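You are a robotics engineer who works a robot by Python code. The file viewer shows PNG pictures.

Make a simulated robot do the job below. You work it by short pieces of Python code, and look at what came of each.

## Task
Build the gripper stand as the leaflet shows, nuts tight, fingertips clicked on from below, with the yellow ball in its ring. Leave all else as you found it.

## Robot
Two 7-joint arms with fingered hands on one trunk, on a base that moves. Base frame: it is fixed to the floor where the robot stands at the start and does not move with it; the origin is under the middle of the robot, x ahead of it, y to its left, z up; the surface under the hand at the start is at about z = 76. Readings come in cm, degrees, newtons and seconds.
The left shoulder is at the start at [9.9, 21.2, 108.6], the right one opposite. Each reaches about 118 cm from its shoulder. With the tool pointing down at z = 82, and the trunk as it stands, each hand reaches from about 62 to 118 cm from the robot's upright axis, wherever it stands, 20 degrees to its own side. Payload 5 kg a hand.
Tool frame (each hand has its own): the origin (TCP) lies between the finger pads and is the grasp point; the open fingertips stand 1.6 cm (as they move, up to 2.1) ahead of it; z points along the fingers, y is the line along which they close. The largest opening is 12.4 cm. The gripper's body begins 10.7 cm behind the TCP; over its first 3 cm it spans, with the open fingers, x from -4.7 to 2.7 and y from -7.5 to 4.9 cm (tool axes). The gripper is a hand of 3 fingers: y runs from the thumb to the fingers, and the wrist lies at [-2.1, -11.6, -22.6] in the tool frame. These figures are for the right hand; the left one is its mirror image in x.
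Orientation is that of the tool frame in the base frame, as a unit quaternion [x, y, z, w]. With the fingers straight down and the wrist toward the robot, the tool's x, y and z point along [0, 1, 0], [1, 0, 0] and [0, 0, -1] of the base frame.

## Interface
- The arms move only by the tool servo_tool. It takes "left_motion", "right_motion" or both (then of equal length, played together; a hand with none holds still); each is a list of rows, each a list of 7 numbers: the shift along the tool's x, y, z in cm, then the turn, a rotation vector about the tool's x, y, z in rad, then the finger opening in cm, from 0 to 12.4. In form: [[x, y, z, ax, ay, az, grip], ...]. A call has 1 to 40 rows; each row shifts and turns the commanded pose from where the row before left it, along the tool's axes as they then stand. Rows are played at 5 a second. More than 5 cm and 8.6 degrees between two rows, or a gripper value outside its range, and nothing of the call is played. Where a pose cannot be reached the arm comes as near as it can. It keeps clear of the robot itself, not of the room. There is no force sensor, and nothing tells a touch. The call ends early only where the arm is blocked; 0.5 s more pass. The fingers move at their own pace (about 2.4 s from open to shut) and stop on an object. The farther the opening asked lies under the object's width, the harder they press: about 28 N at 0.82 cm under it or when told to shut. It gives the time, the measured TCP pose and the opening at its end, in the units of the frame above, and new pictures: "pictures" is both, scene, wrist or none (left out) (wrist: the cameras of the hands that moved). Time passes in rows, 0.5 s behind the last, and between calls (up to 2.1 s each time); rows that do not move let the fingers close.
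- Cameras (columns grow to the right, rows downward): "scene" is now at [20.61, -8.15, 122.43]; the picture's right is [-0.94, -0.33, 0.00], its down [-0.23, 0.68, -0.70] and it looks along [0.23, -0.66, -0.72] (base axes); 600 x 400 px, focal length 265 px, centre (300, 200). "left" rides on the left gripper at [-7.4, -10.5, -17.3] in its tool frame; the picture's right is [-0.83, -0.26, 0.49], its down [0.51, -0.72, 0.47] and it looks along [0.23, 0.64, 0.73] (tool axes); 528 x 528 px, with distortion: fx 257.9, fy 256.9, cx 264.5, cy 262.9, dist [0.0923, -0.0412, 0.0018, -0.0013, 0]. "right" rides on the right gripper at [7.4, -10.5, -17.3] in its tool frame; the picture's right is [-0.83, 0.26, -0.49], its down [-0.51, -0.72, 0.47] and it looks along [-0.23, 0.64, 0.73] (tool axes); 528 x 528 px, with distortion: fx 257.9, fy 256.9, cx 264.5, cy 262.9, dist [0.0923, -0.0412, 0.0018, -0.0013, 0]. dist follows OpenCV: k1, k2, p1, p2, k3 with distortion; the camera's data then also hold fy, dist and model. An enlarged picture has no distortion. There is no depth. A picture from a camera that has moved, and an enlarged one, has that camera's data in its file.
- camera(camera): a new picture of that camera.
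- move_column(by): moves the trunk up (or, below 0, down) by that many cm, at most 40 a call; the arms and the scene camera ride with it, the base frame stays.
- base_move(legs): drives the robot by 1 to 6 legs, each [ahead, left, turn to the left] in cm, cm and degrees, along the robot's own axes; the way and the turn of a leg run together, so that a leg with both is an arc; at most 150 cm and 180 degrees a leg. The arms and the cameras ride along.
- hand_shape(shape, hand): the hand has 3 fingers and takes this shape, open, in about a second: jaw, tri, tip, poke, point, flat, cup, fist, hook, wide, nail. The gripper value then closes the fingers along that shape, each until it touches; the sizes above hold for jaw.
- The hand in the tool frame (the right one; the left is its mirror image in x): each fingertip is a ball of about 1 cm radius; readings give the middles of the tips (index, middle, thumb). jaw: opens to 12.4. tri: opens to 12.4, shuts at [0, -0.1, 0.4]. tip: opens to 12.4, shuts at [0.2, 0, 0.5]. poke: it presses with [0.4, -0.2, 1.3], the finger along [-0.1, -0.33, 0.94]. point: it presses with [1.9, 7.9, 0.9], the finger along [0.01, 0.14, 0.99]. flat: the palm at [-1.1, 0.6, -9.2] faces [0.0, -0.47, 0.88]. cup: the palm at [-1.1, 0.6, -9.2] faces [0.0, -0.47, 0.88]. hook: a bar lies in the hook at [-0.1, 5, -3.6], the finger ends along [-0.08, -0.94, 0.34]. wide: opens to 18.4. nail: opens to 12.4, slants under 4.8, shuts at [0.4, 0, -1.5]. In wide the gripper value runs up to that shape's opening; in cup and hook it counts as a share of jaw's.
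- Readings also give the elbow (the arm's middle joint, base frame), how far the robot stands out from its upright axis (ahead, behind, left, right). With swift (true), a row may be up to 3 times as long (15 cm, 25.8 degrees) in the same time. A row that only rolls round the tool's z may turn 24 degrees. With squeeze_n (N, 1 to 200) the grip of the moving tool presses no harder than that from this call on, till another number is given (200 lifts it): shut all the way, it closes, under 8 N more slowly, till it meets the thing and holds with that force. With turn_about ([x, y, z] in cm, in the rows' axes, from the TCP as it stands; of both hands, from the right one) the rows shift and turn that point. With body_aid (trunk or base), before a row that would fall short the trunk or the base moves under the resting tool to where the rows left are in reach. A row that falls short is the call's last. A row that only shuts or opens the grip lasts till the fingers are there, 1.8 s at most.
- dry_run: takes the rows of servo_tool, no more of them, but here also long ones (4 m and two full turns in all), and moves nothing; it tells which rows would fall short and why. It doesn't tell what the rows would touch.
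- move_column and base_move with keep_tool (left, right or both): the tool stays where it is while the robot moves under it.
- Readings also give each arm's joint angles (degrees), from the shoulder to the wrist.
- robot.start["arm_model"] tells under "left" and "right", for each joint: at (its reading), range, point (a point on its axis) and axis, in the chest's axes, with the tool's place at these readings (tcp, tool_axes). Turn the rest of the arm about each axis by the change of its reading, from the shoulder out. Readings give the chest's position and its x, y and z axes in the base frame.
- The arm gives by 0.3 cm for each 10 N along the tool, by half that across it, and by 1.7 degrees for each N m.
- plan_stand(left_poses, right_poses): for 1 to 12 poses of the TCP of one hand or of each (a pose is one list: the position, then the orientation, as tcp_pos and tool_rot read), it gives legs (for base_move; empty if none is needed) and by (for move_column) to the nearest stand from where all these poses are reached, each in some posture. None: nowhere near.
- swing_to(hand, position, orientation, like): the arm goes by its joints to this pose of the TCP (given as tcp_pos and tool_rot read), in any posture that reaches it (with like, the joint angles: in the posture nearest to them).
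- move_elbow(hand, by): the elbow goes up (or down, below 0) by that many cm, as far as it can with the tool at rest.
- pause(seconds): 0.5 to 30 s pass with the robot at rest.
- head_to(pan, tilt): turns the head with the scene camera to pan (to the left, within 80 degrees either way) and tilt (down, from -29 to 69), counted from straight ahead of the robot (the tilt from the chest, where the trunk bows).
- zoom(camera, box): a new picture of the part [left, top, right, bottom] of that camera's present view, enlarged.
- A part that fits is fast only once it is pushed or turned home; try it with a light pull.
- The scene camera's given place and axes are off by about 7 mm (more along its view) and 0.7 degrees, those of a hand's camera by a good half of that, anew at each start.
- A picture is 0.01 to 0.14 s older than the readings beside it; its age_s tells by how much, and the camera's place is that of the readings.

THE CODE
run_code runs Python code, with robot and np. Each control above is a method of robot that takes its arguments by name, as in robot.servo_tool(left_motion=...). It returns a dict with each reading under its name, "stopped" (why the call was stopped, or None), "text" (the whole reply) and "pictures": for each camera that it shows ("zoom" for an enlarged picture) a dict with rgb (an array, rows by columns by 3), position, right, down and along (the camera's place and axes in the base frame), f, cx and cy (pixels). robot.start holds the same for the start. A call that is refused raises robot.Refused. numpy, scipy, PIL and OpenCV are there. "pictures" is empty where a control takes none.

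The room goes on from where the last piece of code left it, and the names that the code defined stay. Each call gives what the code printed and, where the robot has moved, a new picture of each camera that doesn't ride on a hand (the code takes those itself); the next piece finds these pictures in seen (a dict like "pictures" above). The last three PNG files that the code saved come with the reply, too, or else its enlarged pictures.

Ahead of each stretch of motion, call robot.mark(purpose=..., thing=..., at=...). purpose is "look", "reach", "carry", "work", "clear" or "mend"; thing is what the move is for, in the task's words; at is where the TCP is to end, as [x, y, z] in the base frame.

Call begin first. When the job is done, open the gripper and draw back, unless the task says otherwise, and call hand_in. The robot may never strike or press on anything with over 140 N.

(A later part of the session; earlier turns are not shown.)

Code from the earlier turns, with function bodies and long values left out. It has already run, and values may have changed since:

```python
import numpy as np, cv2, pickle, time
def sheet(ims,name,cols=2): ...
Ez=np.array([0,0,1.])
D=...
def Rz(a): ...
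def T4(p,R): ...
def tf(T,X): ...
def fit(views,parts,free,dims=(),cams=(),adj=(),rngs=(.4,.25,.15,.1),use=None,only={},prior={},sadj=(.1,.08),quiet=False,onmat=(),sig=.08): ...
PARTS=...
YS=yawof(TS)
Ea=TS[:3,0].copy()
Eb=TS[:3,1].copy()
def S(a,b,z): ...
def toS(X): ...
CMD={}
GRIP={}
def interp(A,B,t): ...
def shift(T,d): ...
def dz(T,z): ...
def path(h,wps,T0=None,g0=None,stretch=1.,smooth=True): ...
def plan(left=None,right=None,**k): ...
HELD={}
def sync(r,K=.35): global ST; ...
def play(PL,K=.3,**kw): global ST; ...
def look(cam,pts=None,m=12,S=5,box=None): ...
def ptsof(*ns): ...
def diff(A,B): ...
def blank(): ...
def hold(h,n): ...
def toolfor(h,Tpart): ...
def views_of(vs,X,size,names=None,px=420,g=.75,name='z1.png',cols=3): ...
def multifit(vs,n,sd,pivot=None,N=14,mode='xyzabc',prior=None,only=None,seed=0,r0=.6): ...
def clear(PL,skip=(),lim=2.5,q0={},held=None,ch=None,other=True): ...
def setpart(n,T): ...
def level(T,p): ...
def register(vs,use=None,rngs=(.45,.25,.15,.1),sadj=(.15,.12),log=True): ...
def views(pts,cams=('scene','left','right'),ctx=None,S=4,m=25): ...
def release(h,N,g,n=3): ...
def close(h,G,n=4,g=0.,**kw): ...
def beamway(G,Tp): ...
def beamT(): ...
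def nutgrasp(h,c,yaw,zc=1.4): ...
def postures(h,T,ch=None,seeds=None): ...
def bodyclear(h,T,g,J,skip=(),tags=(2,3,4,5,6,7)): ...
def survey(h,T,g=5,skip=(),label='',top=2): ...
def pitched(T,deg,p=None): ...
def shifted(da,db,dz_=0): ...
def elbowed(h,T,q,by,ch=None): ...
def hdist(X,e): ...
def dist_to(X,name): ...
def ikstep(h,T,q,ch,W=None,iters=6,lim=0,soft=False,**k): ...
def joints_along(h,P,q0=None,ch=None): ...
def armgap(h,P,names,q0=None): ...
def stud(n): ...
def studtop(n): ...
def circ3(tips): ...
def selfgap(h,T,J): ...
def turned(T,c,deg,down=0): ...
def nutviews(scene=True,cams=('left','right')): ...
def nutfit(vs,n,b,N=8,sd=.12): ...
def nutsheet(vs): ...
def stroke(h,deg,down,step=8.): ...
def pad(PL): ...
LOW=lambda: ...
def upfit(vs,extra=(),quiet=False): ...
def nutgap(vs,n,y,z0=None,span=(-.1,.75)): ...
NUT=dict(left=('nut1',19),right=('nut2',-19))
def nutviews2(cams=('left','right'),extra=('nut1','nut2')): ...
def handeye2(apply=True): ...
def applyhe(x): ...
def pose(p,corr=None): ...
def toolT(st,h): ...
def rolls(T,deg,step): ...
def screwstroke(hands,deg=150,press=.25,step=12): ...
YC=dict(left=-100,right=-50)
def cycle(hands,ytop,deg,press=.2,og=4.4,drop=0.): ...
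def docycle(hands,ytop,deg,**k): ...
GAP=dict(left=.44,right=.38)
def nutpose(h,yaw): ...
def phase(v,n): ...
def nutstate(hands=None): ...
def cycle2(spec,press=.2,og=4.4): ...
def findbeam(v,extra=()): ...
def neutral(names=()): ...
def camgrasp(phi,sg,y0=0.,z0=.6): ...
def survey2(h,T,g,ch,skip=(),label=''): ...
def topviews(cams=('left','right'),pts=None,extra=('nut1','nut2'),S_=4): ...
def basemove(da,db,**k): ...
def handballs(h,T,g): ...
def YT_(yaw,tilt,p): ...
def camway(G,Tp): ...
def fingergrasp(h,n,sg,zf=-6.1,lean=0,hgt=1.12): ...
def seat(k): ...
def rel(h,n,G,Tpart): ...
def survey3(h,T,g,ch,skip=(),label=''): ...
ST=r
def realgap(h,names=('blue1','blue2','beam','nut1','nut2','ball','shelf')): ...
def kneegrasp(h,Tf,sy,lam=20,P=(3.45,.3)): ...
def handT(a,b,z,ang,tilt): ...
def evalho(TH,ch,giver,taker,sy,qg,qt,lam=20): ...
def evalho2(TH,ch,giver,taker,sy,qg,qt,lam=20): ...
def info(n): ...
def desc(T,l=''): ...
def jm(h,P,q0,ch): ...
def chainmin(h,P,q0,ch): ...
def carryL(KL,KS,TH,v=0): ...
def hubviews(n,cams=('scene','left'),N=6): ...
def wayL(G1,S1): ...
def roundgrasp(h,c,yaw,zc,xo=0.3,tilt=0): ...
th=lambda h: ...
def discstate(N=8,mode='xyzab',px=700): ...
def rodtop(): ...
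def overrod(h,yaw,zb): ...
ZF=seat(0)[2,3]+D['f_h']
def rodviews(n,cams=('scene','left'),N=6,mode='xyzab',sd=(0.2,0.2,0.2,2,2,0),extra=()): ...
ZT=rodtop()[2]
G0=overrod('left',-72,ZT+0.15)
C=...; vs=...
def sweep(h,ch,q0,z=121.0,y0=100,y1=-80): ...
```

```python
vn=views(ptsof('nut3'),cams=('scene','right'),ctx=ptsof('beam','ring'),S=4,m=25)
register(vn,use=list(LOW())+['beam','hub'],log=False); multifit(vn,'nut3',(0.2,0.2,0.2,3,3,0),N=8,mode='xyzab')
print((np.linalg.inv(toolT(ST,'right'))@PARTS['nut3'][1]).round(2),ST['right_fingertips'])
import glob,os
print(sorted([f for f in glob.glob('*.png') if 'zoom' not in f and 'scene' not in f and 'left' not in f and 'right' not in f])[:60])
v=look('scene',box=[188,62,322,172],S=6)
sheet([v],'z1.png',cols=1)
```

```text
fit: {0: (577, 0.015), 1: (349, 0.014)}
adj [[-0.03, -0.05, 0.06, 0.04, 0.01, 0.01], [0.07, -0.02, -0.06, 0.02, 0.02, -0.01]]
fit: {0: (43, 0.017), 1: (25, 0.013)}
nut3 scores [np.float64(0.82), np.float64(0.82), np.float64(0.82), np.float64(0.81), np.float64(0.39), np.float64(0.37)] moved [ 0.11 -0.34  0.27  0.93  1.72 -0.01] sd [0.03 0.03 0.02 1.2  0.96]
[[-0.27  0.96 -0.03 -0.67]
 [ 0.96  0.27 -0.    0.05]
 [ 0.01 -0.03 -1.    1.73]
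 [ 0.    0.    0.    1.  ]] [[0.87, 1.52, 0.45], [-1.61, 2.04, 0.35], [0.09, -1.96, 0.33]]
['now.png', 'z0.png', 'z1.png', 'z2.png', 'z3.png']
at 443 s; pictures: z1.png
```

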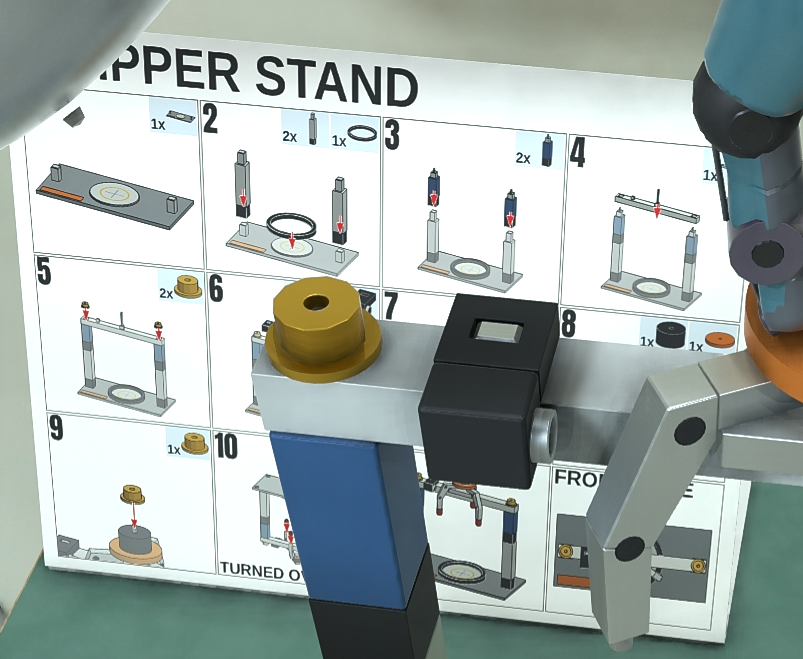

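```python
hold('right','nut3'); HELD.pop('left',None)
setpart('orange',T4(np.r_[rodtop()[:2],PARTS['spacer'][1][2,3]-D['or_h']],np.eye(3)))
C=CMD['left'].copy(); A=dz(C,0.25)
P=[A,A,dz(A,0.3)]; Gs=[5.6,6.5,7.0]
LW=YT_(-85,0,S(-1,29,124.5))
P2,G2=path('left',[(dz(A,3),1.6,7.0),(shift(dz(A,5.8),5*Eb),2.6,6.5),(LW,4,5.0)],T0=P[-1],g0=7.0)
PL={'left':(P+list(P2),Gs+list(G2))}
clear(PL,lim=3)
robot.mark(purpose='clear',thing='black spacer on the rod',at=LW[:3,3].tolist())
play(PL)
ZT=rodtop()[2]
GR=overrod('right',95,ZT+0.6)
robot.mark(purpose='carry',thing='last nut onto the rod',at=GR[:3,3].tolist())
r=robot.move_elbow(hand='right',by=13); Ck=CMD['right'].copy(); sync(r); print(r['stopped'],ST['right_joint angles'],diff(Ck,CMD['right']))
PL=plan(right=[(shift(dz(GR,0.8),-5*Eb),3,None),(GR,1.6,None)])
clear(PL,lim=3)
play(PL)
vs=rodviews('nut3',cams=('scene','left','right'),sd=(0.2,0.2,0.2,3,3,0),N=10); print(ST['right_fingertips'])
views_of(vs,S(0,0,120.5),9,names=['nut3','spacer','beam'],px=560,cols=3)
```

```text
left 15 rows; q [78, 58, -33, 105, 109, -96, -38] elb [-31.  60. 123.] min margin 19@14 err 0.0 
    near: {'beam': (0.7, 6, 0), 'orange': (0.1, 1, 0), 'spacer': (0.1, 0, 0), 'hub': (1.2, 0, 0), 'fing1': (2.3, 0, 0), 'fing2': (1.2, 1, 0), 'fing3': (1.1, 0, 0)}
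left t 446.8 at [ -1.14  28.81 124.62] off [-0.14 -0.19  0.12] [-0.07 -0.25  0.03] w 4.99 q [78, 57, -32, 106, 108, -97, -37] elb [-31.  60. 122.]
None [99.6, 58.1, -63.4, 106.2, 113.5, -80.3, -35.3] [ 0.   -0.02 -0.02  0.   -0.03 -0.  ]
right 11 rows; q [102, 39, -68, 108, 107, -75, -27] elb [-17. -49. 131.] min margin 35@0 err 0.0 
    near: {'beam': (0.9, 9, 0), 'spacer': (2.1, 10, 0), 'spacer/held': (1.9, 10, 9), 'beam/held': (0.8, 8, 9)}
right t 451.2 at [ -0.94   0.04 122.86] off [-0.11  0.1  -0.13] [0.2  0.09 0.15] w 2.04 q [102, 39, -68, 108, 107, -75, -27] elb [-17. -49. 131.]
fit: {0: (438, 0.016), 1: (251, 0.014), 2: (229, 0.008)}
adj [[0.01, -0.0, 0.03, 0.02, 0.01, -0.02], [0.07, 0.01, 0.04, -0.08, -0.01, -0.01], [-0.04, 0.02, 0.1, 0.02, 0.03, 0.05]]
beam moved [ 0.01  0.02 -0.   -0.06  0.21 -0.03] now [ -0.05   0.   110.25]
fit: {0: (898, 0.018), 1: (612, 0.016), 2: (449, 0.011)}
adj [[-0.02, 0.0, 0.02, 0.01, -0.0, -0.0], [0.1, -0.06, 0.01, -0.05, -0.02, -0.07], [-0.02, 0.07, 0.12, -0.02, 0.04, 0.05]]
fit: {0: (41, 0.014), 1: (12, 0.025), 2: (24, 0.01)}
nut3 scores [np.float64(0.84), np.float64(0.84), np.float64(0.83), np.float64(0.83), np.float64(0.83), np.float64(0.82)] moved [-0.06  0.06 -0.02 -0.81  0.56  0.02] sd [0.04 0.04 0.02 1.26 0.87]
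nut3 off rod top [-0.15  0.06  0.54] tilt [0.6 0.8]
[[0.87, 1.52, 0.45], [-1.45, 2.0, 0.47], [0.09, -1.96, 0.33]]
at 451 s; pictures: scene, z1.png
```

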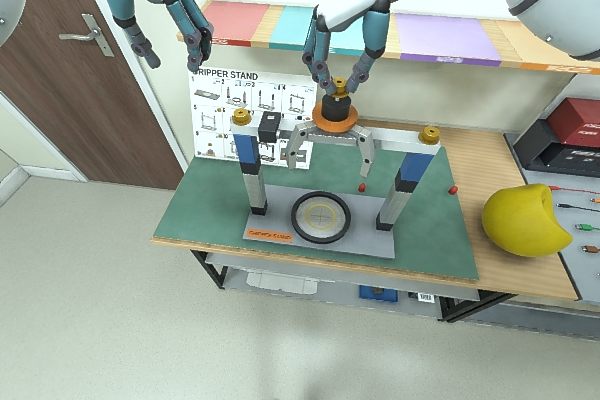

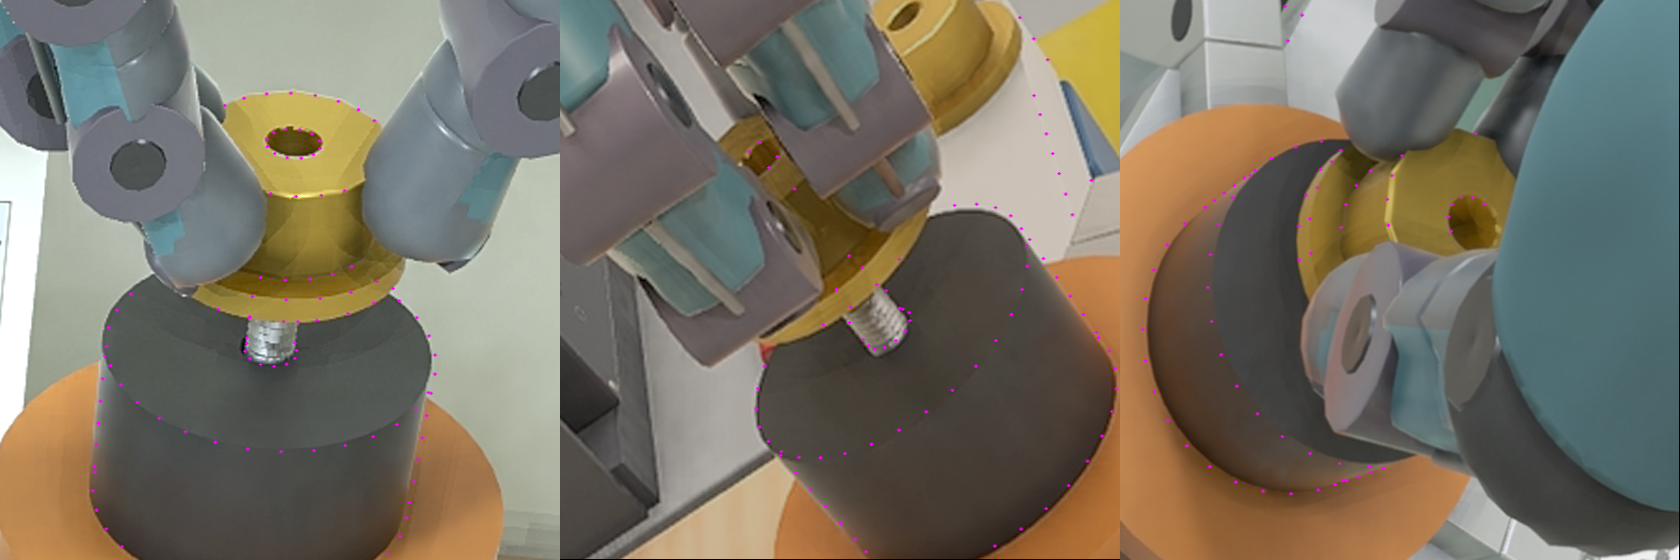

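```python
hold('right','nut3'); ZT=rodtop()[2]
G0=overrod('right',95,ZT+0.17)
play({'right':([interp(CMD['right'],G0,0.6),G0],[0]*2)},K=0)
vs=rodviews('nut3',cams=('scene','left','right'),sd=(0.1,0.1,0.1,2,2,0),N=8)
e=PARTS['nut3'][1][:3,3]-rodtop(); e[2]=0
if np.linalg.norm(e)<0.16:
    C=CMD['right'].copy(); hold('right','nut3')
    robot.mark(purpose='work',thing='last nut onto the rod',at=dz(C,-1)[:3,3].tolist())
    play({'right':([shift(dz(C,-0.1),-0.6*e),shift(dz(C,-0.35),-0.7*e),shift(dz(C,-0.6),-0.7*e)],[0]*3)},K=0)
    vs=rodviews('nut3',cams=('scene','left','right'),sd=(0.1,0.1,0.2,2,2,0),N=8)
print(ST['right_fingertips'])
views_of(vs,S(0,0,120.5),9,names=['nut3','spacer','beam'],px=560,cols=3)
```

```text
right t 451.9 at [ -0.7   -0.21 122.67] off [ 0.03 -0.1   0.1 ] [-0.14 -0.09  0.13] w 1.96 q [101, 40, -68, 108, 107, -74, -28] elb [-18. -49. 130.]
fit: {0: (435, 0.016), 1: (252, 0.013), 2: (220, 0.008)}
adj [[0.0, -0.01, 0.04, 0.02, 0.01, -0.01], [0.07, 0.0, 0.04, -0.08, -0.0, 0.0], [-0.02, -0.04, 0.08, -0.01, 0.02, -0.01]]
beam moved [ 0.01  0.   -0.01 -0.01  0.04  0.02] now [ -0.04   0.   110.24]
fit: {0: (892, 0.018), 1: (613, 0.016), 2: (444, 0.011)}
adj [[-0.02, -0.01, 0.03, 0.0, 0.0, 0.01], [0.1, -0.05, 0.01, -0.06, 0.0, -0.04], [-0.02, -0.01, 0.09, -0.04, 0.02, -0.0]]
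fit: {0: (45, 0.013), 1: (25, 0.02), 2: (30, 0.011)}
nut3 scores [np.float64(0.83), np.float64(0.83), np.float64(0.83), np.float64(0.83), np.float64(0.83), np.float64(0.83)] moved [ 0.05 -0.1  -0.04  0.18 -1.82  0.  ] sd [0.03 0.03 0.02 1.02 0.85]
nut3 off rod top [ 0.03 -0.11  0.14] tilt [-1.8 -0.2]
right t 453.0 at [ -0.86  -0.19 121.95] off [-0.11 -0.15 -0.02] [-0.14 -0.09  0.13] w 1.97 q [101, 40, -68, 108, 107, -74, -28] elb [-18. -49. 131.]
fit: {0: (435, 0.015), 1: (251, 0.013), 2: (218, 0.009)}
adj [[0.0, -0.0, 0.03, 0.02, 0.01, -0.02], [0.07, 0.01, 0.06, -0.08, -0.01, 0.0], [-0.04, -0.02, 0.01, -0.01, 0.03, 0.03]]
beam moved [-0.02 -0.02 -0.01  0.02 -0.09 -0.02] now [ -0.06  -0.01 110.23]
fit: {0: (887, 0.017), 1: (610, 0.017), 2: (435, 0.011)}
adj [[-0.02, -0.0, 0.02, 0.01, -0.0, -0.0], [0.09, -0.05, 0.02, -0.06, -0.03, -0.07], [-0.01, 0.02, 0.04, -0.05, 0.06, 0.03]]
fit: {0: (41, 0.013), 1: (21, 0.022), 2: (28, 0.009)}
nut3 scores [np.float64(0.86), np.float64(0.86), np.float64(0.86), np.float64(0.86), np.float64(0.86), np.float64(0.86)] moved [-0.05 -0.03  0.03  0.41 -0.87 -0.  ] sd [0.03 0.04 0.02 1.11 0.9 ]
nut3 off rod top [-0.   -0.04 -0.42] tilt [-2.7 -0.6]
[[0.87, 1.52, 0.45], [-1.69, 2.04, 0.37], [0.09, -1.96, 0.33]]
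at 453 s; pictures: scene, z1.png
```

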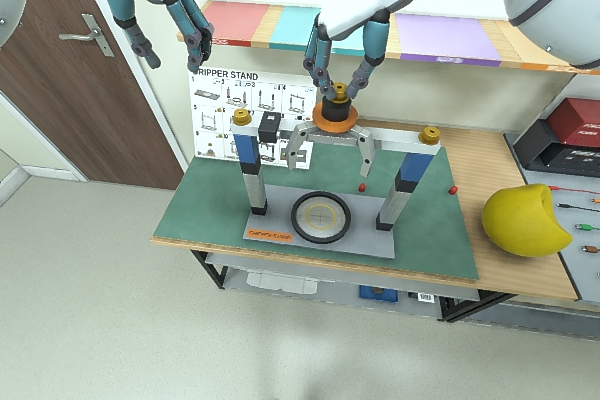

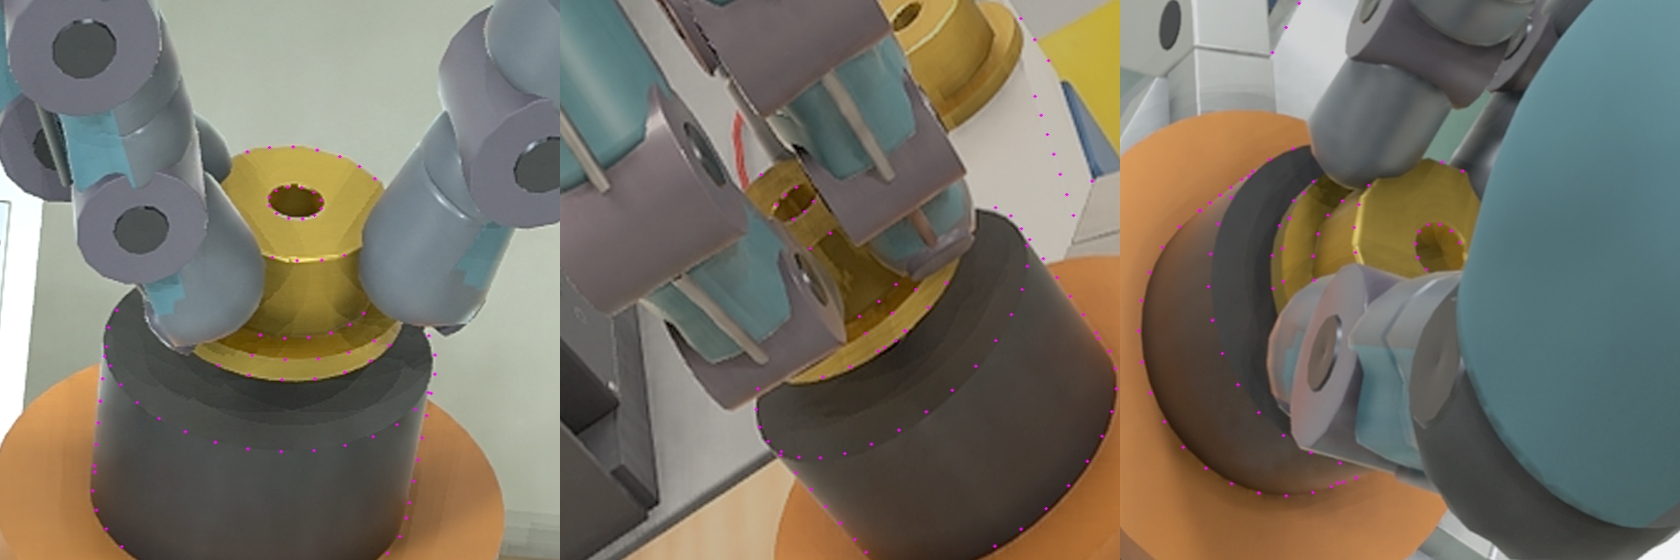

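```python
hold('right','nut3'); ZT=rodtop()[2]
C=CMD['right'].copy(); n0=PARTS['nut3'][1]
Tl=level(n0,n0[:3,3]); Tl[:3,3]=n0[:3,3]
G0=toolfor('right',interp(n0,Tl,0.85)); print(diff(C,G0))
play({'right':([dz(interp(C,G0,0.6),-0.1),dz(G0,-0.3),dz(G0,-0.55)],[0]*3)},K=0)
vs=rodviews('nut3',cams=('scene','left','right'),sd=(0.1,0.1,0.2,2,2,0),N=8)
multifit(vs,'spacer',(0.05,0.05,0.15,0,0,0),N=6,mode='xyz')
ZSP=PARTS['spacer'][1][2,3]+D['sp_h']; print('spacer top',ZSP,'gap',PARTS['nut3'][1][2,3]-ZSP,'nut in tool',tf(np.linalg.inv(CMD['right']),PARTS['nut3'][1][:3,3]).round(2),ST['right_fingertips'])
print([k for k in ST if 'allow' in k],[ST[k] for k in ST if 'allow' in k])
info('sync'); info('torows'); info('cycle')
views_of(vs,S(0,0,120.5),9,names=['nut3','spacer','beam'],px=560,cols=3)
```

```text
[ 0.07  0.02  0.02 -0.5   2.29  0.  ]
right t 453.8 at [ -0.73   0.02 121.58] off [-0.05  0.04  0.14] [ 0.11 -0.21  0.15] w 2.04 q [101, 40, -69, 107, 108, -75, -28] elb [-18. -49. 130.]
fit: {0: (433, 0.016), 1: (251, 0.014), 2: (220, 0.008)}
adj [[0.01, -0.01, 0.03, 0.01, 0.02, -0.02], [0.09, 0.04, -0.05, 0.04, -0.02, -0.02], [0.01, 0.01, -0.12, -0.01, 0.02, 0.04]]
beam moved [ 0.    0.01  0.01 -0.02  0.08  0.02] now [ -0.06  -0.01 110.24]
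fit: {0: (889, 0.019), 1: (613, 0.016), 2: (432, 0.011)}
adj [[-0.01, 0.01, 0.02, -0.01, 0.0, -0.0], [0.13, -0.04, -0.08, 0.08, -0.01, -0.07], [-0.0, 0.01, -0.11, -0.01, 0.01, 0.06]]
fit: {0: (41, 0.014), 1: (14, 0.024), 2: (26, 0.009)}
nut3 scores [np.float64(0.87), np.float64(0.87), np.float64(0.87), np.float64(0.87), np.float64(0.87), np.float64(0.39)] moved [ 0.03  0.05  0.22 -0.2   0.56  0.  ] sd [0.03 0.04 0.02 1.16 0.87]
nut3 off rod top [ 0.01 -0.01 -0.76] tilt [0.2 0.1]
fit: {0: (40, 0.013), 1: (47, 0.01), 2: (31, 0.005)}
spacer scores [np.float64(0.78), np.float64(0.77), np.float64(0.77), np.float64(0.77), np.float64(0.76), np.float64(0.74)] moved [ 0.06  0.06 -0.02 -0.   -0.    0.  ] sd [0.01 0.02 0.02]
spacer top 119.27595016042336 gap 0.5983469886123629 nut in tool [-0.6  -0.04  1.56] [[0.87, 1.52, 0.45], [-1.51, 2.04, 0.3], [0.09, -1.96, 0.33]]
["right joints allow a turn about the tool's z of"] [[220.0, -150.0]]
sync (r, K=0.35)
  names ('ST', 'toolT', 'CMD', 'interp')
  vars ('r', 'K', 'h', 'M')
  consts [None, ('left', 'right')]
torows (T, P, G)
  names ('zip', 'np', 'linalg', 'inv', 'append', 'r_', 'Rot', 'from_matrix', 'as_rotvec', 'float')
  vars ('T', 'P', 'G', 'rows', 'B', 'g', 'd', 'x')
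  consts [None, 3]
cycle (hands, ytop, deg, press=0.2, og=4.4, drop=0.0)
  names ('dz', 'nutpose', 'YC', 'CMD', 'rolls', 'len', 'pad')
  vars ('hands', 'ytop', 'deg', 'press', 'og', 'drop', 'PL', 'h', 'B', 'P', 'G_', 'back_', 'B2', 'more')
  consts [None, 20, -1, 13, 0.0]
at 454 s; pictures: scene, z1.png
```

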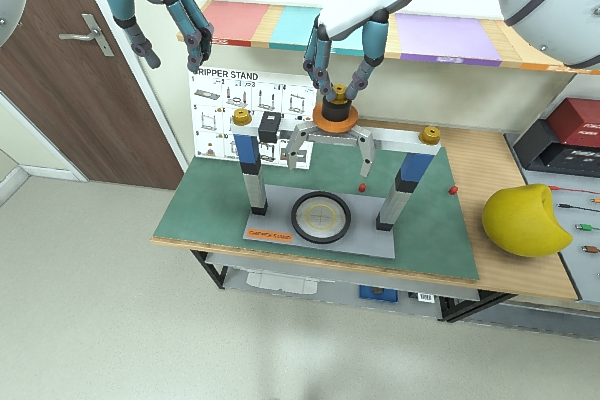

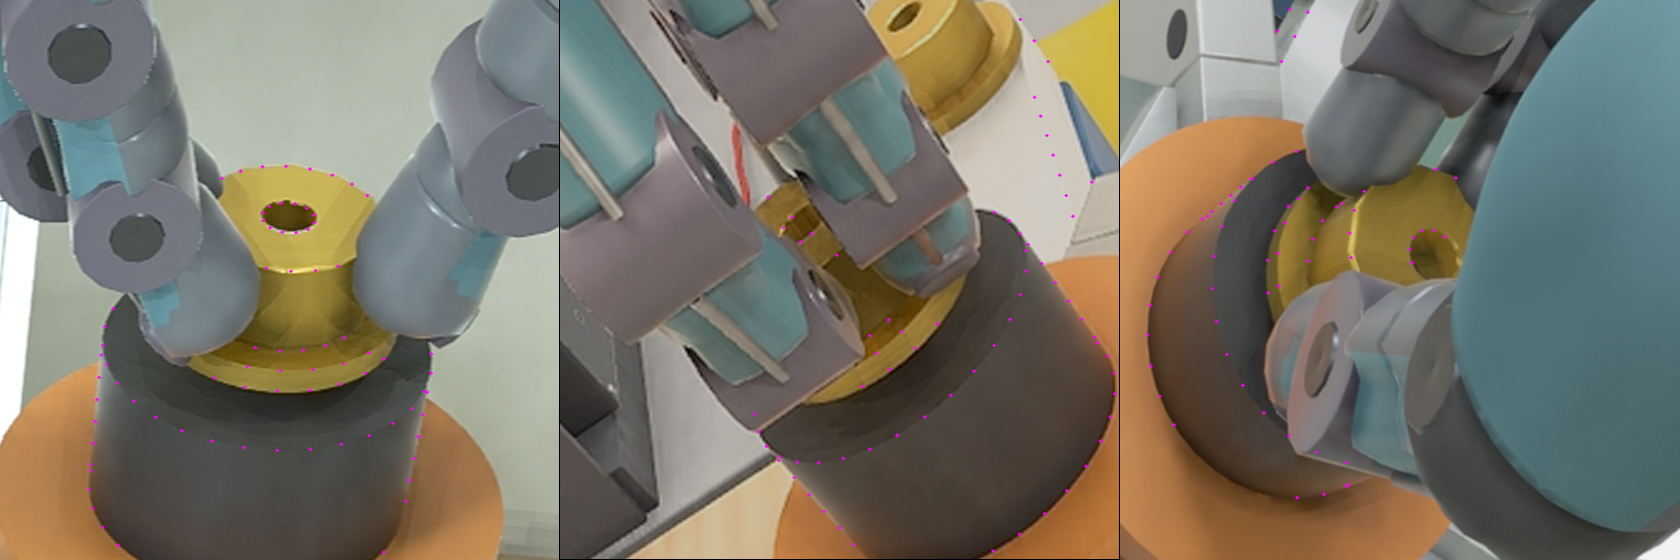

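```python
def angs(deg,step=23.5):
    n=int(np.ceil(abs(deg)/step+0.8)); w=np.r_[0.55,np.ones(max(n-2,0)),0.55] if n>1 else np.ones(1)
    return deg*w/w.sum()
def spin(h,seq,p):
    """seq: (dz down, degrees, grip) rows about the point p of the tool"""
    rows=[[0,0,float(d),0,0,float(np.radians(a)),float(g)] for d,a,g in seq]
    r=robot.servo_tool(**{h+'_motion':rows},turn_about=[float(x) for x in p])
    T=CMD[h]@T4(p,np.eye(3))
    for d,a,g in seq: T=T@T4((0,0,d),Rz(a))
    CMD[h]=T@T4(-np.array(p,float),np.eye(3)); GRIP[h]=seq[-1][2]
    globals()['ST']=r
    if r['stopped']: print('STOPPED',r['stopped']); sync(r)
    print(h,'t',r['clock'],'off',diff(CMD[h],toolT(r,h)),'w',r[h+'_width'],np.round(r[h+'_joint angles']),r[h+'_fingertips'])
    return r
PN=np.array([-0.55,-0.04,0.0])
seq=[(0,a,0) for a in angs(172)]
print(angs(172).round(1))
rr=robot.dry_run(right_motion=[[0,0,0,0,0,float(np.radians(a)),0] for d,a,g in seq]); print(rr['text'][:300])
clear({'right':([CMD['right']@T4((0,0,0),Rz(a)) for a in np.cumsum(angs(172))],[0]*len(seq))},lim=2.0,skip=('nut3',))
robot.mark(purpose='work',thing='last nut, turned down the rod',at=CMD['right'][:3,3].tolist())
HELD.pop('right',None)
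spin('right',[(0.1,0,0)]+seq,PN)
def topgap(cams=('scene','left','right')):
    vs=views(np.vstack([ptsof('nut3'),ptsof('hub','spacer')]),cams=cams,ctx=ptsof('beam','ring'),S=4,m=20)
    register(vs,use=LOW()); upfit(vs,extra=('nut1','nut2','nut3','spacer','orange'))
    register(vs,use=list(LOW())+['beam','hub','camera','blue1','blue2'],log=False)
    multifit(vs,'spacer',(0.03,0.03,0.1,0,0,0),N=3,mode='xyz',r0=0.3)
    multifit(vs,'nut3',(0.03,0.03,0.15,0,0,0),N=6,mode='xyz',r0=0.3)
    zs=PARTS['spacer'][1][2,3]+D['sp_h']; g=PARTS['nut3'][1][2,3]-zs
    print('>>> spacer top %.2f nut %.2f gap %.2f'%(zs,PARTS['nut3'][1][2,3],g),'nut in tool',tf(np.linalg.inv(CMD['right']),PARTS['nut3'][1][:3,3]).round(2),'phase',[phase(v,'nut3') for v in vs])
    views_of(vs,PARTS['nut3'][1][:3,3],8,names=['nut3','spacer'],px=500,cols=3)
    return vs
vs=topgap()
```

```text
[11.7 21.2 21.2 21.2 21.2 21.2 21.2 21.2 11.7]
every row is in reach
right fingertips at the last pose, as now bent (base frame): [[43.9, 11.4, 121.1], [41.5, 11.0, 121.2], [43.2, 14.9, 121.3]]
right 9 rows; q [135, 17, -108, 106, 101, -109, 159] elb [-15. -31. 154.] min margin 3@7 err 0.0 
    near: {'beam': (0.4, 5, 0), 'beam/held': (-0.1, 7, 9), 'spacer': (0.6, 1, 0), 'spacer/held': (0.4, 8, 9)}
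Traceback (most recent call last):
  File "code199", line 22, in <module>
    spin('right',[(0.1,0,0)]+seq,PN)
    ~~~~^^^^^^^^^^^^^^^^^^^^^^^^^^^^
  File "code199", line 7, in spin
    r=robot.servo_tool(**{h+'_motion':rows},turn_about=[float(x) for x in p])
Refused: row 3 steps farther than a row can; nothing moved
at 454 s; pictures: scene
```

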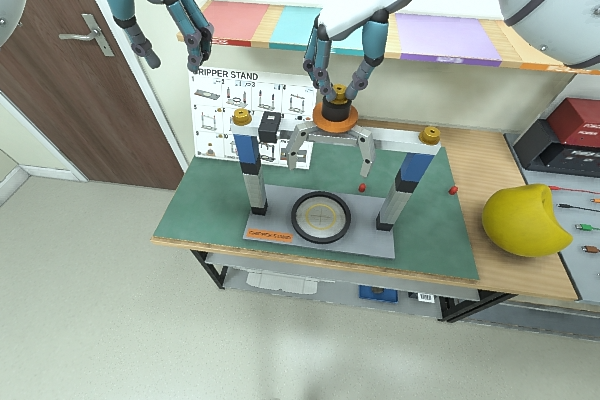

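```python
def topgap(cams=('scene','left','right')):
    vs=views(np.vstack([ptsof('nut3'),ptsof('hub','spacer')]),cams=cams,ctx=ptsof('beam','ring'),S=4,m=20)
    register(vs,use=LOW()); upfit(vs,extra=('nut1','nut2','nut3','spacer','orange'))
    register(vs,use=list(LOW())+['beam','hub','camera','blue1','blue2'],log=False)
    multifit(vs,'spacer',(0.03,0.03,0.1,0,0,0),N=3,mode='xyz',r0=0.3)
    multifit(vs,'nut3',(0.03,0.03,0.15,0,0,0),N=6,mode='xyz',r0=0.3)
    zs=PARTS['spacer'][1][2,3]+D['sp_h']; g=PARTS['nut3'][1][2,3]-zs
    print('>>> spacer top %.2f nut %.2f gap %.2f'%(zs,PARTS['nut3'][1][2,3],g),'nut in tool',tf(np.linalg.inv(CMD['right']),PARTS['nut3'][1][:3,3]).round(2),'phase',[phase(v,'nut3') for v in vs])
    views_of(vs,PARTS['nut3'][1][:3,3],8,names=['nut3','spacer'],px=500,cols=3)
    return vs
for st in (20,17,15,11.5):
    try:
        spin('right',[(0.1,0,0)]+[(0,a,0) for a in angs(170,st)],PN); print('step',st,angs(170,st).max()); break
    except robot.Refused as e: print(st,e)
vs=topgap()
```

```text
right t 456.5 off [-0.13 -0.03  0.24 -0.14 -0.47 -0.33] w 2.03 [ 140.   15. -112.  106.  102. -104.  155.] [[0.89, 1.35, 0.3], [-1.49, 1.89, 0.25], [0.11, -2.07, 0.31]]
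step 20 18.68131868131868
fit: {0: (436, 0.016), 1: (244, 0.013), 2: (259, 0.018)}
adj [[-0.03, 0.03, 0.08, 0.01, 0.01, -0.02], [0.01, 0.1, 0.02, -0.01, 0.02, 0.04], [0.03, 0.06, 0.05, -0.05, -0.02, 0.03]]
beam moved [-0.24 -0.03 -0.01 -0.04 -0.52  0.01] now [ -0.3   -0.03 110.23]
fit: {0: (888, 0.019), 1: (599, 0.016), 2: (507, 0.019)}
adj [[-0.03, 0.05, 0.07, -0.02, 0.01, -0.01], [0.06, 0.03, -0.01, 0.02, 0.05, 0.01], [0.0, 0.08, 0.04, -0.08, -0.05, 0.03]]
fit: {0: (44, 0.02), 1: (52, 0.009), 2: (37, 0.015)}
spacer scores [np.float64(0.8), np.float64(0.8), np.float64(0.8)] moved [-0.01  0.03 -0.    0.    0.   -0.  ] sd [0.01 0.02 0.02]
fit: {0: (60, 0.014), 1: (43, 0.021), 2: (28, 0.014)}
nut3 scores [np.float64(0.8), np.float64(0.8), np.float64(0.8), np.float64(0.8), np.float64(0.8), np.float64(0.43)] moved [ 0.02  0.01 -0.08 -0.    0.    0.  ] sd [0.01 0.02 0.02]
>>> spacer top 119.26 nut 119.78 gap 0.52 nut in tool [-0.8  -0.1   1.55] phase [(27, 0.72, 0.62), (29, 0.53, 0.48), (29, 0.64, 0.48)]
at 456 s; pictures: scene, z1.png
```

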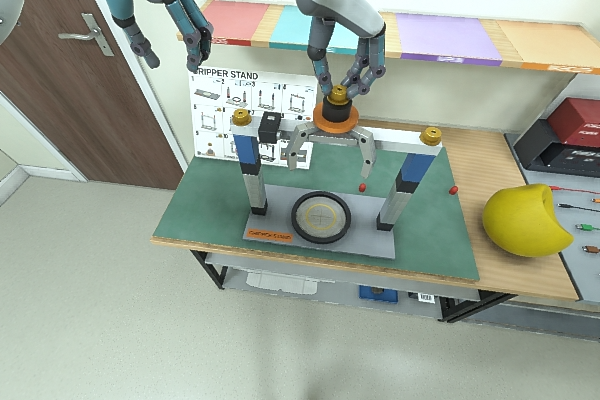

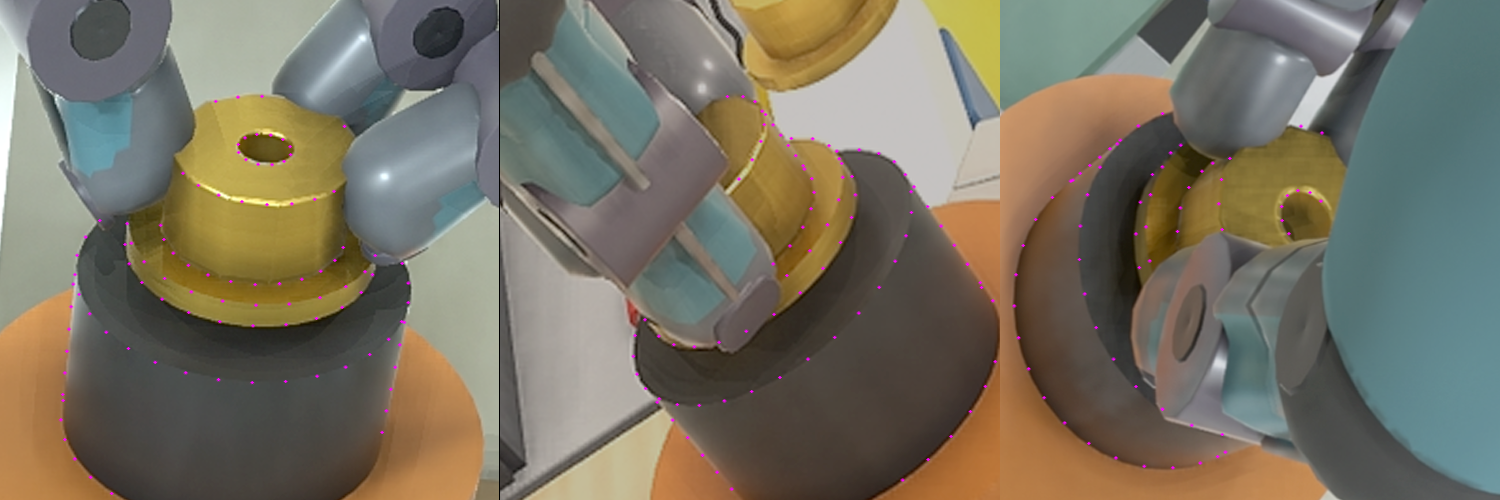

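```python
print(toS(tf(CMD['right'],PN)))
PN=np.array([-0.47,-0.04,0.0])
AX=S(-0.05,-0.03,0)[:2]
def yawS(T):
    R=Rz(-YS)@T[:3,:3]; return np.degrees(np.arctan2(R[1,1],R[0,1]))
def stroke(zn,deg=170,ytop=95,og=4.6,press=0.12,back_=True):
    C=CMD['right']; y=yawS(C)
    B=YT_(y,0,S(0,0,0)); B[:3,3]=np.r_[AX,zn+1.78]-B[:3,:3]@PN
    play({'right':([interp(C,B,0.3),B],[3.6,og])},K=0)
    seq=[(0,-a,og) for a in angs(ytop-y)]+[(0,0,0),(0,0,0),(press,0,0)]+[(0,a,0) for a in angs(deg)]
    spin('right',seq,PN)
zn=PARTS['nut3'][1][2,3]
stroke(zn); vs=topgap()
```

```text
[ -0.13  -0.01 121.34]
right t 457.3 at [  0.45   0.08 121.6 ] off [0.04 0.02 0.03] [ 0.03 -0.11  0.01] w 2.45 q [142, 14, -116, 105, 104, -102, 154] elb [-17. -29. 159.]
right t 463.8 off [-0.16  0.2   0.04 -0.5  -0.37 -0.22] w 1.76 [ 143.   13. -117.  105.  105. -100.  154.] [[0.86, 0.85, 0.12], [-1.56, 2.3, 0.65], [0.29, -1.65, 0.24]]
fit: {0: (434, 0.016), 1: (247, 0.012), 2: (252, 0.02)}
adj [[-0.01, 0.02, 0.04, 0.01, 0.0, -0.01], [-0.01, 0.1, -0.02, 0.02, 0.02, -0.01], [-0.01, 0.05, 0.04, -0.04, 0.01, -0.05]]
beam moved [-0.23 -0.06  0.03  0.03 -0.64  0.03] now [ -0.53  -0.09 110.25]
fit: {0: (899, 0.02), 1: (606, 0.017), 2: (503, 0.023)}
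adj [[-0.0, 0.05, 0.03, -0.03, 0.01, -0.0], [0.03, 0.04, -0.05, 0.05, 0.06, -0.03], [-0.04, 0.03, 0.01, -0.02, -0.02, -0.06]]
fit: {0: (48, 0.018), 1: (50, 0.01), 2: (33, 0.021)}
spacer scores [np.float64(0.81), np.float64(0.8), np.float64(0.8)] moved [-0.    0.01  0.01  0.    0.   -0.  ] sd [0.01 0.02 0.02]
fit: {0: (67, 0.012), 1: (53, 0.02), 2: (9, 0.028)}
nut3 scores [np.float64(0.8), np.float64(0.8), np.float64(0.8), np.float64(0.8), np.float64(0.8), np.float64(0.44)] moved [ 0.    0.   -0.05 -0.    0.    0.  ] sd [0.02 0.02 0.02]
>>> spacer top 119.29 nut 119.76 gap 0.46 nut in tool [-1.13 -0.18  1.69] phase [(14, 0.65, 0.57), (12, 0.58, 0.5), (11, 0.51, 0.4)]
at 464 s; pictures: scene, z1.png
```

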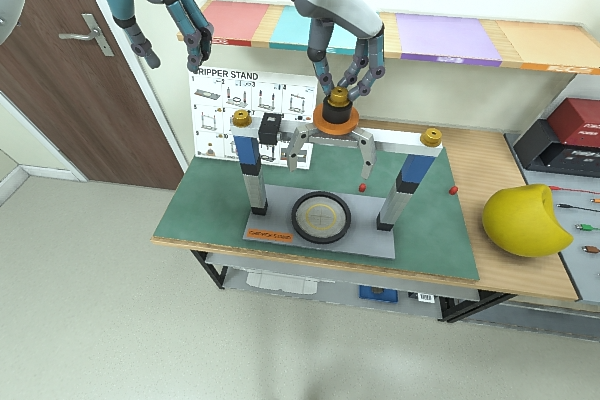

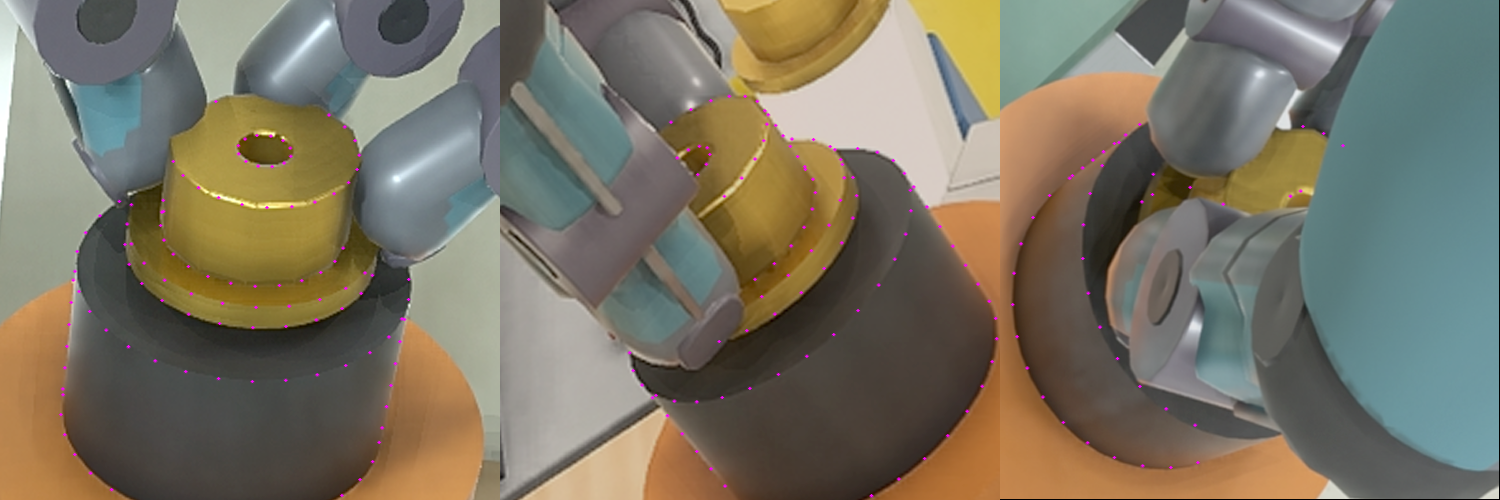

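```python
PN=np.array([-0.05,-0.06,0.0])
def stroke(zn,deg=170,ytop=95,og=4.6,press=0.12):
    C=CMD['right']; y=yawS(C)
    B=YT_(y,0,S(0,0,0)); B[:3,3]=np.r_[AX,zn+1.78]-B[:3,:3]@PN
    d=(np.linalg.inv(C)@B)[:3,3]
    rows=[[0,0,0,0,0,0,og],[*map(float,d),0,0,0,og]]
    rows+=[[0,0,0,0,0,float(np.radians(-a)),og] for a in angs(ytop-y)]+[[0,0,0,0,0,0,0]]*2+[[0,0,press,0,0,0,0]]+[[0,0,0,0,0,float(np.radians(a)),0] for a in angs(deg)]
    r=robot.servo_tool(right_motion=rows)
    CMD['right']=C@T4(d,Rz(-(ytop-y)))@T4((0,0,press),Rz(deg)); GRIP['right']=0; globals()['ST']=r
    if r['stopped']: print('STOPPED',r['stopped']); sync(r)
    print('t',r['clock'],'off',diff(CMD['right'],toolT(r,'right')),'w',r['right_width'],np.round(r['right_joint angles']),r['right_fingertips'])
PN=np.zeros(3)
zn=PARTS['nut3'][1][2,3]
stroke(zn); vs=topgap()
```

```text
t 471.8 off [-0.14  0.12  0.15 -0.47 -0.48  0.12] w 2.13 [ 144.   13. -118.  106.  106.  -99.  154.] [[0.88, 1.96, 0.54], [-1.53, 2.03, 0.48], [-0.02, -2.14, 0.26]]
fit: {0: (434, 0.017), 1: (247, 0.016), 2: (254, 0.018)}
adj [[0.05, -0.01, -0.06, 0.02, 0.0, -0.01], [-0.06, 0.1, -0.02, 0.01, 0.08, -0.07], [0.05, 0.09, -0.01, 0.03, -0.03, 0.03]]
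beam moved [0.36 0.01 0.   0.01 0.91 0.  ] now [ -0.17  -0.07 110.26]
fit: {0: (887, 0.019), 1: (608, 0.018), 2: (503, 0.02)}
adj [[0.04, 0.01, -0.07, -0.01, 0.0, 0.0], [0.01, 0.04, -0.06, 0.03, 0.12, -0.11], [-0.01, 0.07, -0.02, 0.05, -0.08, 0.03]]
fit: {0: (45, 0.018), 1: (52, 0.009), 2: (37, 0.021)}
spacer scores [np.float64(0.76), np.float64(0.76), np.float64(0.76)] moved [-0.01 -0.   -0.    0.   -0.   -0.  ] sd [0.01 0.02 0.02]
fit: {0: (53, 0.022), 1: (56, 0.016), 2: (48, 0.01)}
nut3 scores [np.float64(0.78), np.float64(0.78), np.float64(0.78), np.float64(0.78), np.float64(0.78), np.float64(0.42)] moved [-0.03  0.02 -0.06  0.   -0.   -0.  ] sd [0.01 0.02 0.02]
>>> spacer top 119.30 nut 119.70 gap 0.41 nut in tool [-0.19 -0.05  1.71] phase [(21, 0.69, 0.62), (16, 0.54, 0.47), (18, 0.65, 0.47)]
at 472 s; pictures: scene, z1.png
```

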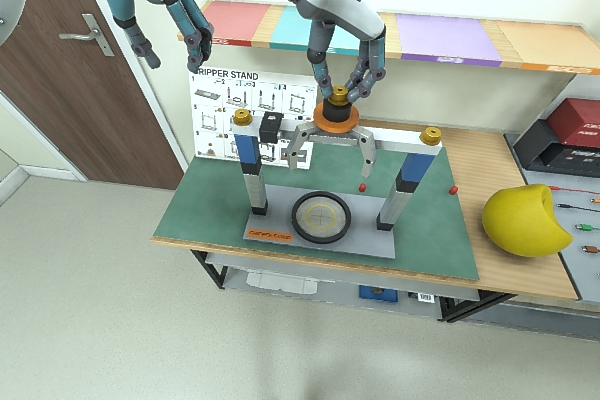

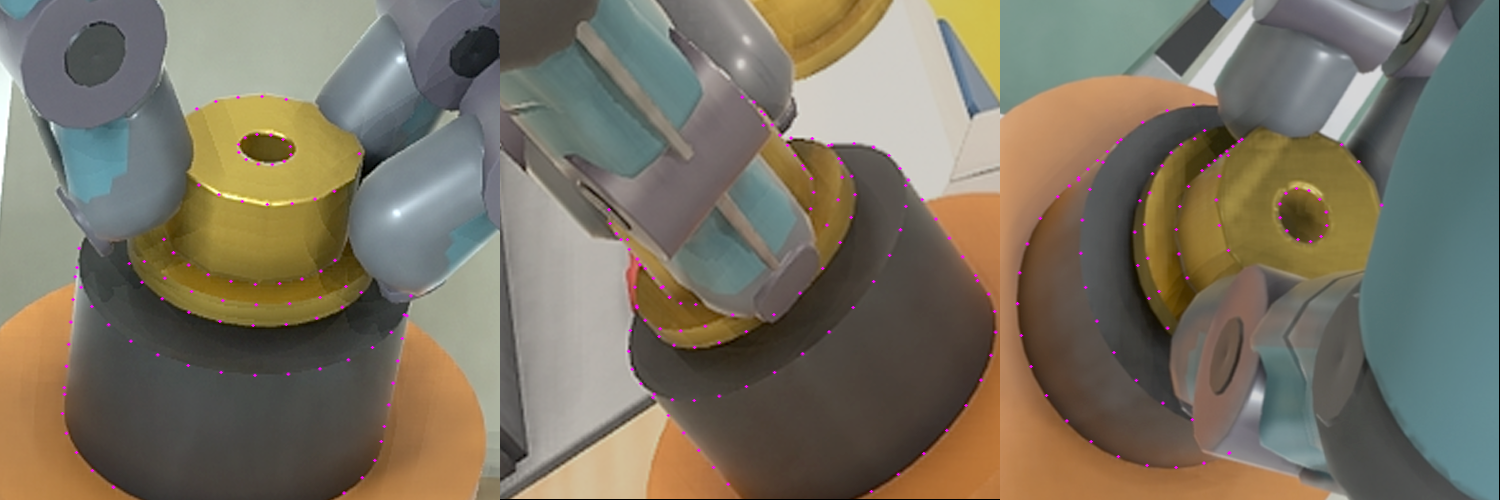

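```python
zn=PARTS['nut3'][1][2,3]
for k in range(4):
    stroke(zn,deg=178,ytop=98); zn-=0.06
    if abs(ST['right_width']-2.1)>0.45: print('odd grip'); break
setpart('nut3',dz(PARTS['nut3'][1],zn-PARTS['nut3'][1][2,3]))
vs=topgap()
```

```text
t 480.2 off [-0.28  0.04  0.   -0.22 -0.05 -0.38] w 2.13 [ 146.   12. -120.  104.  110.  -99.  157.] [[0.84, 1.92, 0.38], [-1.6, 1.83, 0.35], [0.1, -2.06, 0.29]]
t 488.4 off [-0.04  0.09  0.11  0.07 -0.34 -0.15] w 1.96 [ 143.   13. -118.  104.  108. -100.  158.] [[1.07, 1.7, 0.39], [-1.6, 1.83, 0.35], [0.1, -2.22, 0.29]]
t 496.8 off [-0.07  0.09  0.08 -0.2  -0.16 -0.15] w 2.1 [ 145.   12. -119.  104.  109. -100.  157.] [[1.02, 1.94, 0.4], [-1.65, 2.01, 0.52], [-0.1, -2.13, 0.32]]
t 505.0 off [ 0.04 -0.07  0.13 -0.18 -0.27 -0.04] w 1.88 [ 144.   13. -117.  105.  108. -101.  158.] [[1.02, 1.84, 0.41], [-1.61, 1.77, 0.49], [0.1, -2.24, 0.33]]
fit: {0: (433, 0.018), 1: (250, 0.014), 2: (244, 0.02)}
adj [[0.0, 0.01, 0.03, 0.02, 0.0, -0.02], [-0.02, 0.09, 0.07, -0.06, 0.04, 0.04], [0.08, 0.1, 0.0, -0.04, -0.04, 0.04]]
beam moved [ 0.09 -0.03 -0.03  0.04  0.02  0.04] now [ -0.08  -0.1  110.23]
fit: {0: (891, 0.02), 1: (613, 0.018), 2: (538, 0.022)}
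adj [[0.06, 0.03, 0.04, -0.01, 0.05, -0.01], [-0.02, 0.02, 0.07, -0.02, 0.03, 0.02], [0.09, 0.13, -0.04, -0.07, -0.03, 0.03]]
fit: {0: (45, 0.021), 1: (54, 0.012), 2: (34, 0.013)}
spacer scores [np.float64(0.81), np.float64(0.81), np.float64(0.8)] moved [ 0.02  0.02  0.01  0.   -0.    0.  ] sd [0.01 0.02 0.02]
fit: {0: (55, 0.016), 1: (43, 0.021), 2: (48, 0.011)}
nut3 scores [np.float64(0.79), np.float64(0.79), np.float64(0.79), np.float64(0.79), np.float64(0.79), np.float64(0.5)] moved [ 0.03  0.02  0.01 -0.   -0.   -0.  ] sd [0.01 0.02 0.02]
>>> spacer top 119.28 nut 119.45 gap 0.17 nut in tool [-0.07  0.01  1.74] phase [(8, 0.7, 0.61), (9, 0.55, 0.49), (9, 0.59, 0.46)]
at 505 s; pictures: scene, z1.png
```

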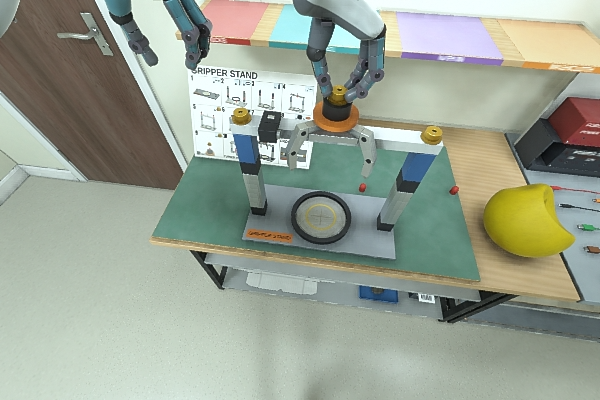

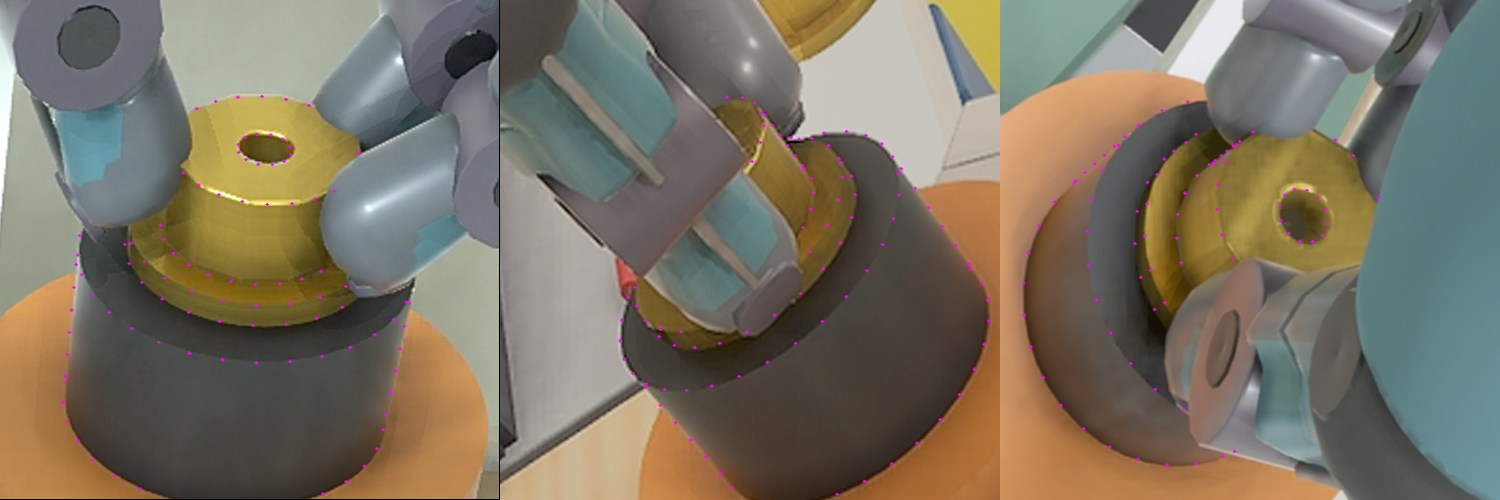

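```python
zn=PARTS['nut3'][1][2,3]
stroke(zn,deg=178,ytop=98); zn-=0.06
setpart('nut3',dz(PARTS['nut3'][1],-0.06))
def ph():
    c=PARTS['nut3'][1][:3,3]
    v=look('scene',ptsof('nut3','spacer'),m=12,S=6); v['adj']=vs[0]['adj'].copy()
    fit([v],PARTS,[],adj=(0,),use=['nut3','spacer'],rngs=(0.5,0.3,0.15,0.08),sadj=(0.6,0.05),quiet=True) if False else None
    return v
vs=topgap()
def turn(deg,dn=0.0):
    rows=[[0,0,0,0,0,float(np.radians(a)),0] for a in angs(deg,16)]
    r=robot.servo_tool(right_motion=rows); CMD['right']=CMD['right']@T4((0,0,0),Rz(deg)); globals()['ST']=r
    if r['stopped']: print('STOPPED',r['stopped']); sync(r)
    print('t',r['clock'],'yaw %.0f'%yawS(CMD['right']),'off',diff(CMD['right'],toolT(r,'right')),'w',r['right_width'],r['right_fingertips'])
```

```text
t 513.3 off [-0.05  0.01  0.17  0.    0.   -0.15] w 1.97 [ 145.   12. -119.  105.  109. -100.  157.] [[1.02, 1.84, 0.41], [-1.47, 1.66, 0.42], [0.1, -2.24, 0.33]]
fit: {0: (435, 0.017), 1: (245, 0.015), 2: (243, 0.018)}
adj [[-0.01, 0.02, 0.05, 0.02, 0.0, -0.02], [-0.01, 0.05, 0.05, -0.06, 0.04, -0.01], [0.07, 0.15, -0.0, 0.04, -0.04, -0.07]]
beam moved [-0.16  0.   -0.01 -0.01 -0.23 -0.01] now [ -0.24  -0.1  110.22]
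fit: {0: (886, 0.019), 1: (608, 0.018), 2: (550, 0.02)}
adj [[0.03, 0.06, 0.04, -0.02, 0.03, -0.01], [0.04, -0.02, 0.03, -0.02, 0.07, -0.02], [0.02, 0.14, -0.03, 0.04, -0.08, -0.07]]
fit: {0: (46, 0.018), 1: (53, 0.007), 2: (33, 0.013)}
spacer scores [np.float64(0.82), np.float64(0.82), np.float64(0.82)] moved [-0.   -0.01  0.01 -0.   -0.    0.  ] sd [0.01 0.02 0.02]
fit: {0: (56, 0.013), 1: (44, 0.012), 2: (46, 0.011)}
nut3 scores [np.float64(0.83), np.float64(0.83), np.float64(0.83), np.float64(0.83), np.float64(0.83), np.float64(0.52)] moved [-0.   -0.01 -0.   -0.   -0.   -0.  ] sd [0.01 0.02 0.01]
>>> spacer top 119.28 nut 119.38 gap 0.10 nut in tool [-0.27 -0.02  1.73] phase [(9, 0.75, 0.65), (9, 0.57, 0.51), (8, 0.59, 0.46)]
at 513 s; pictures: scene, z1.png
```

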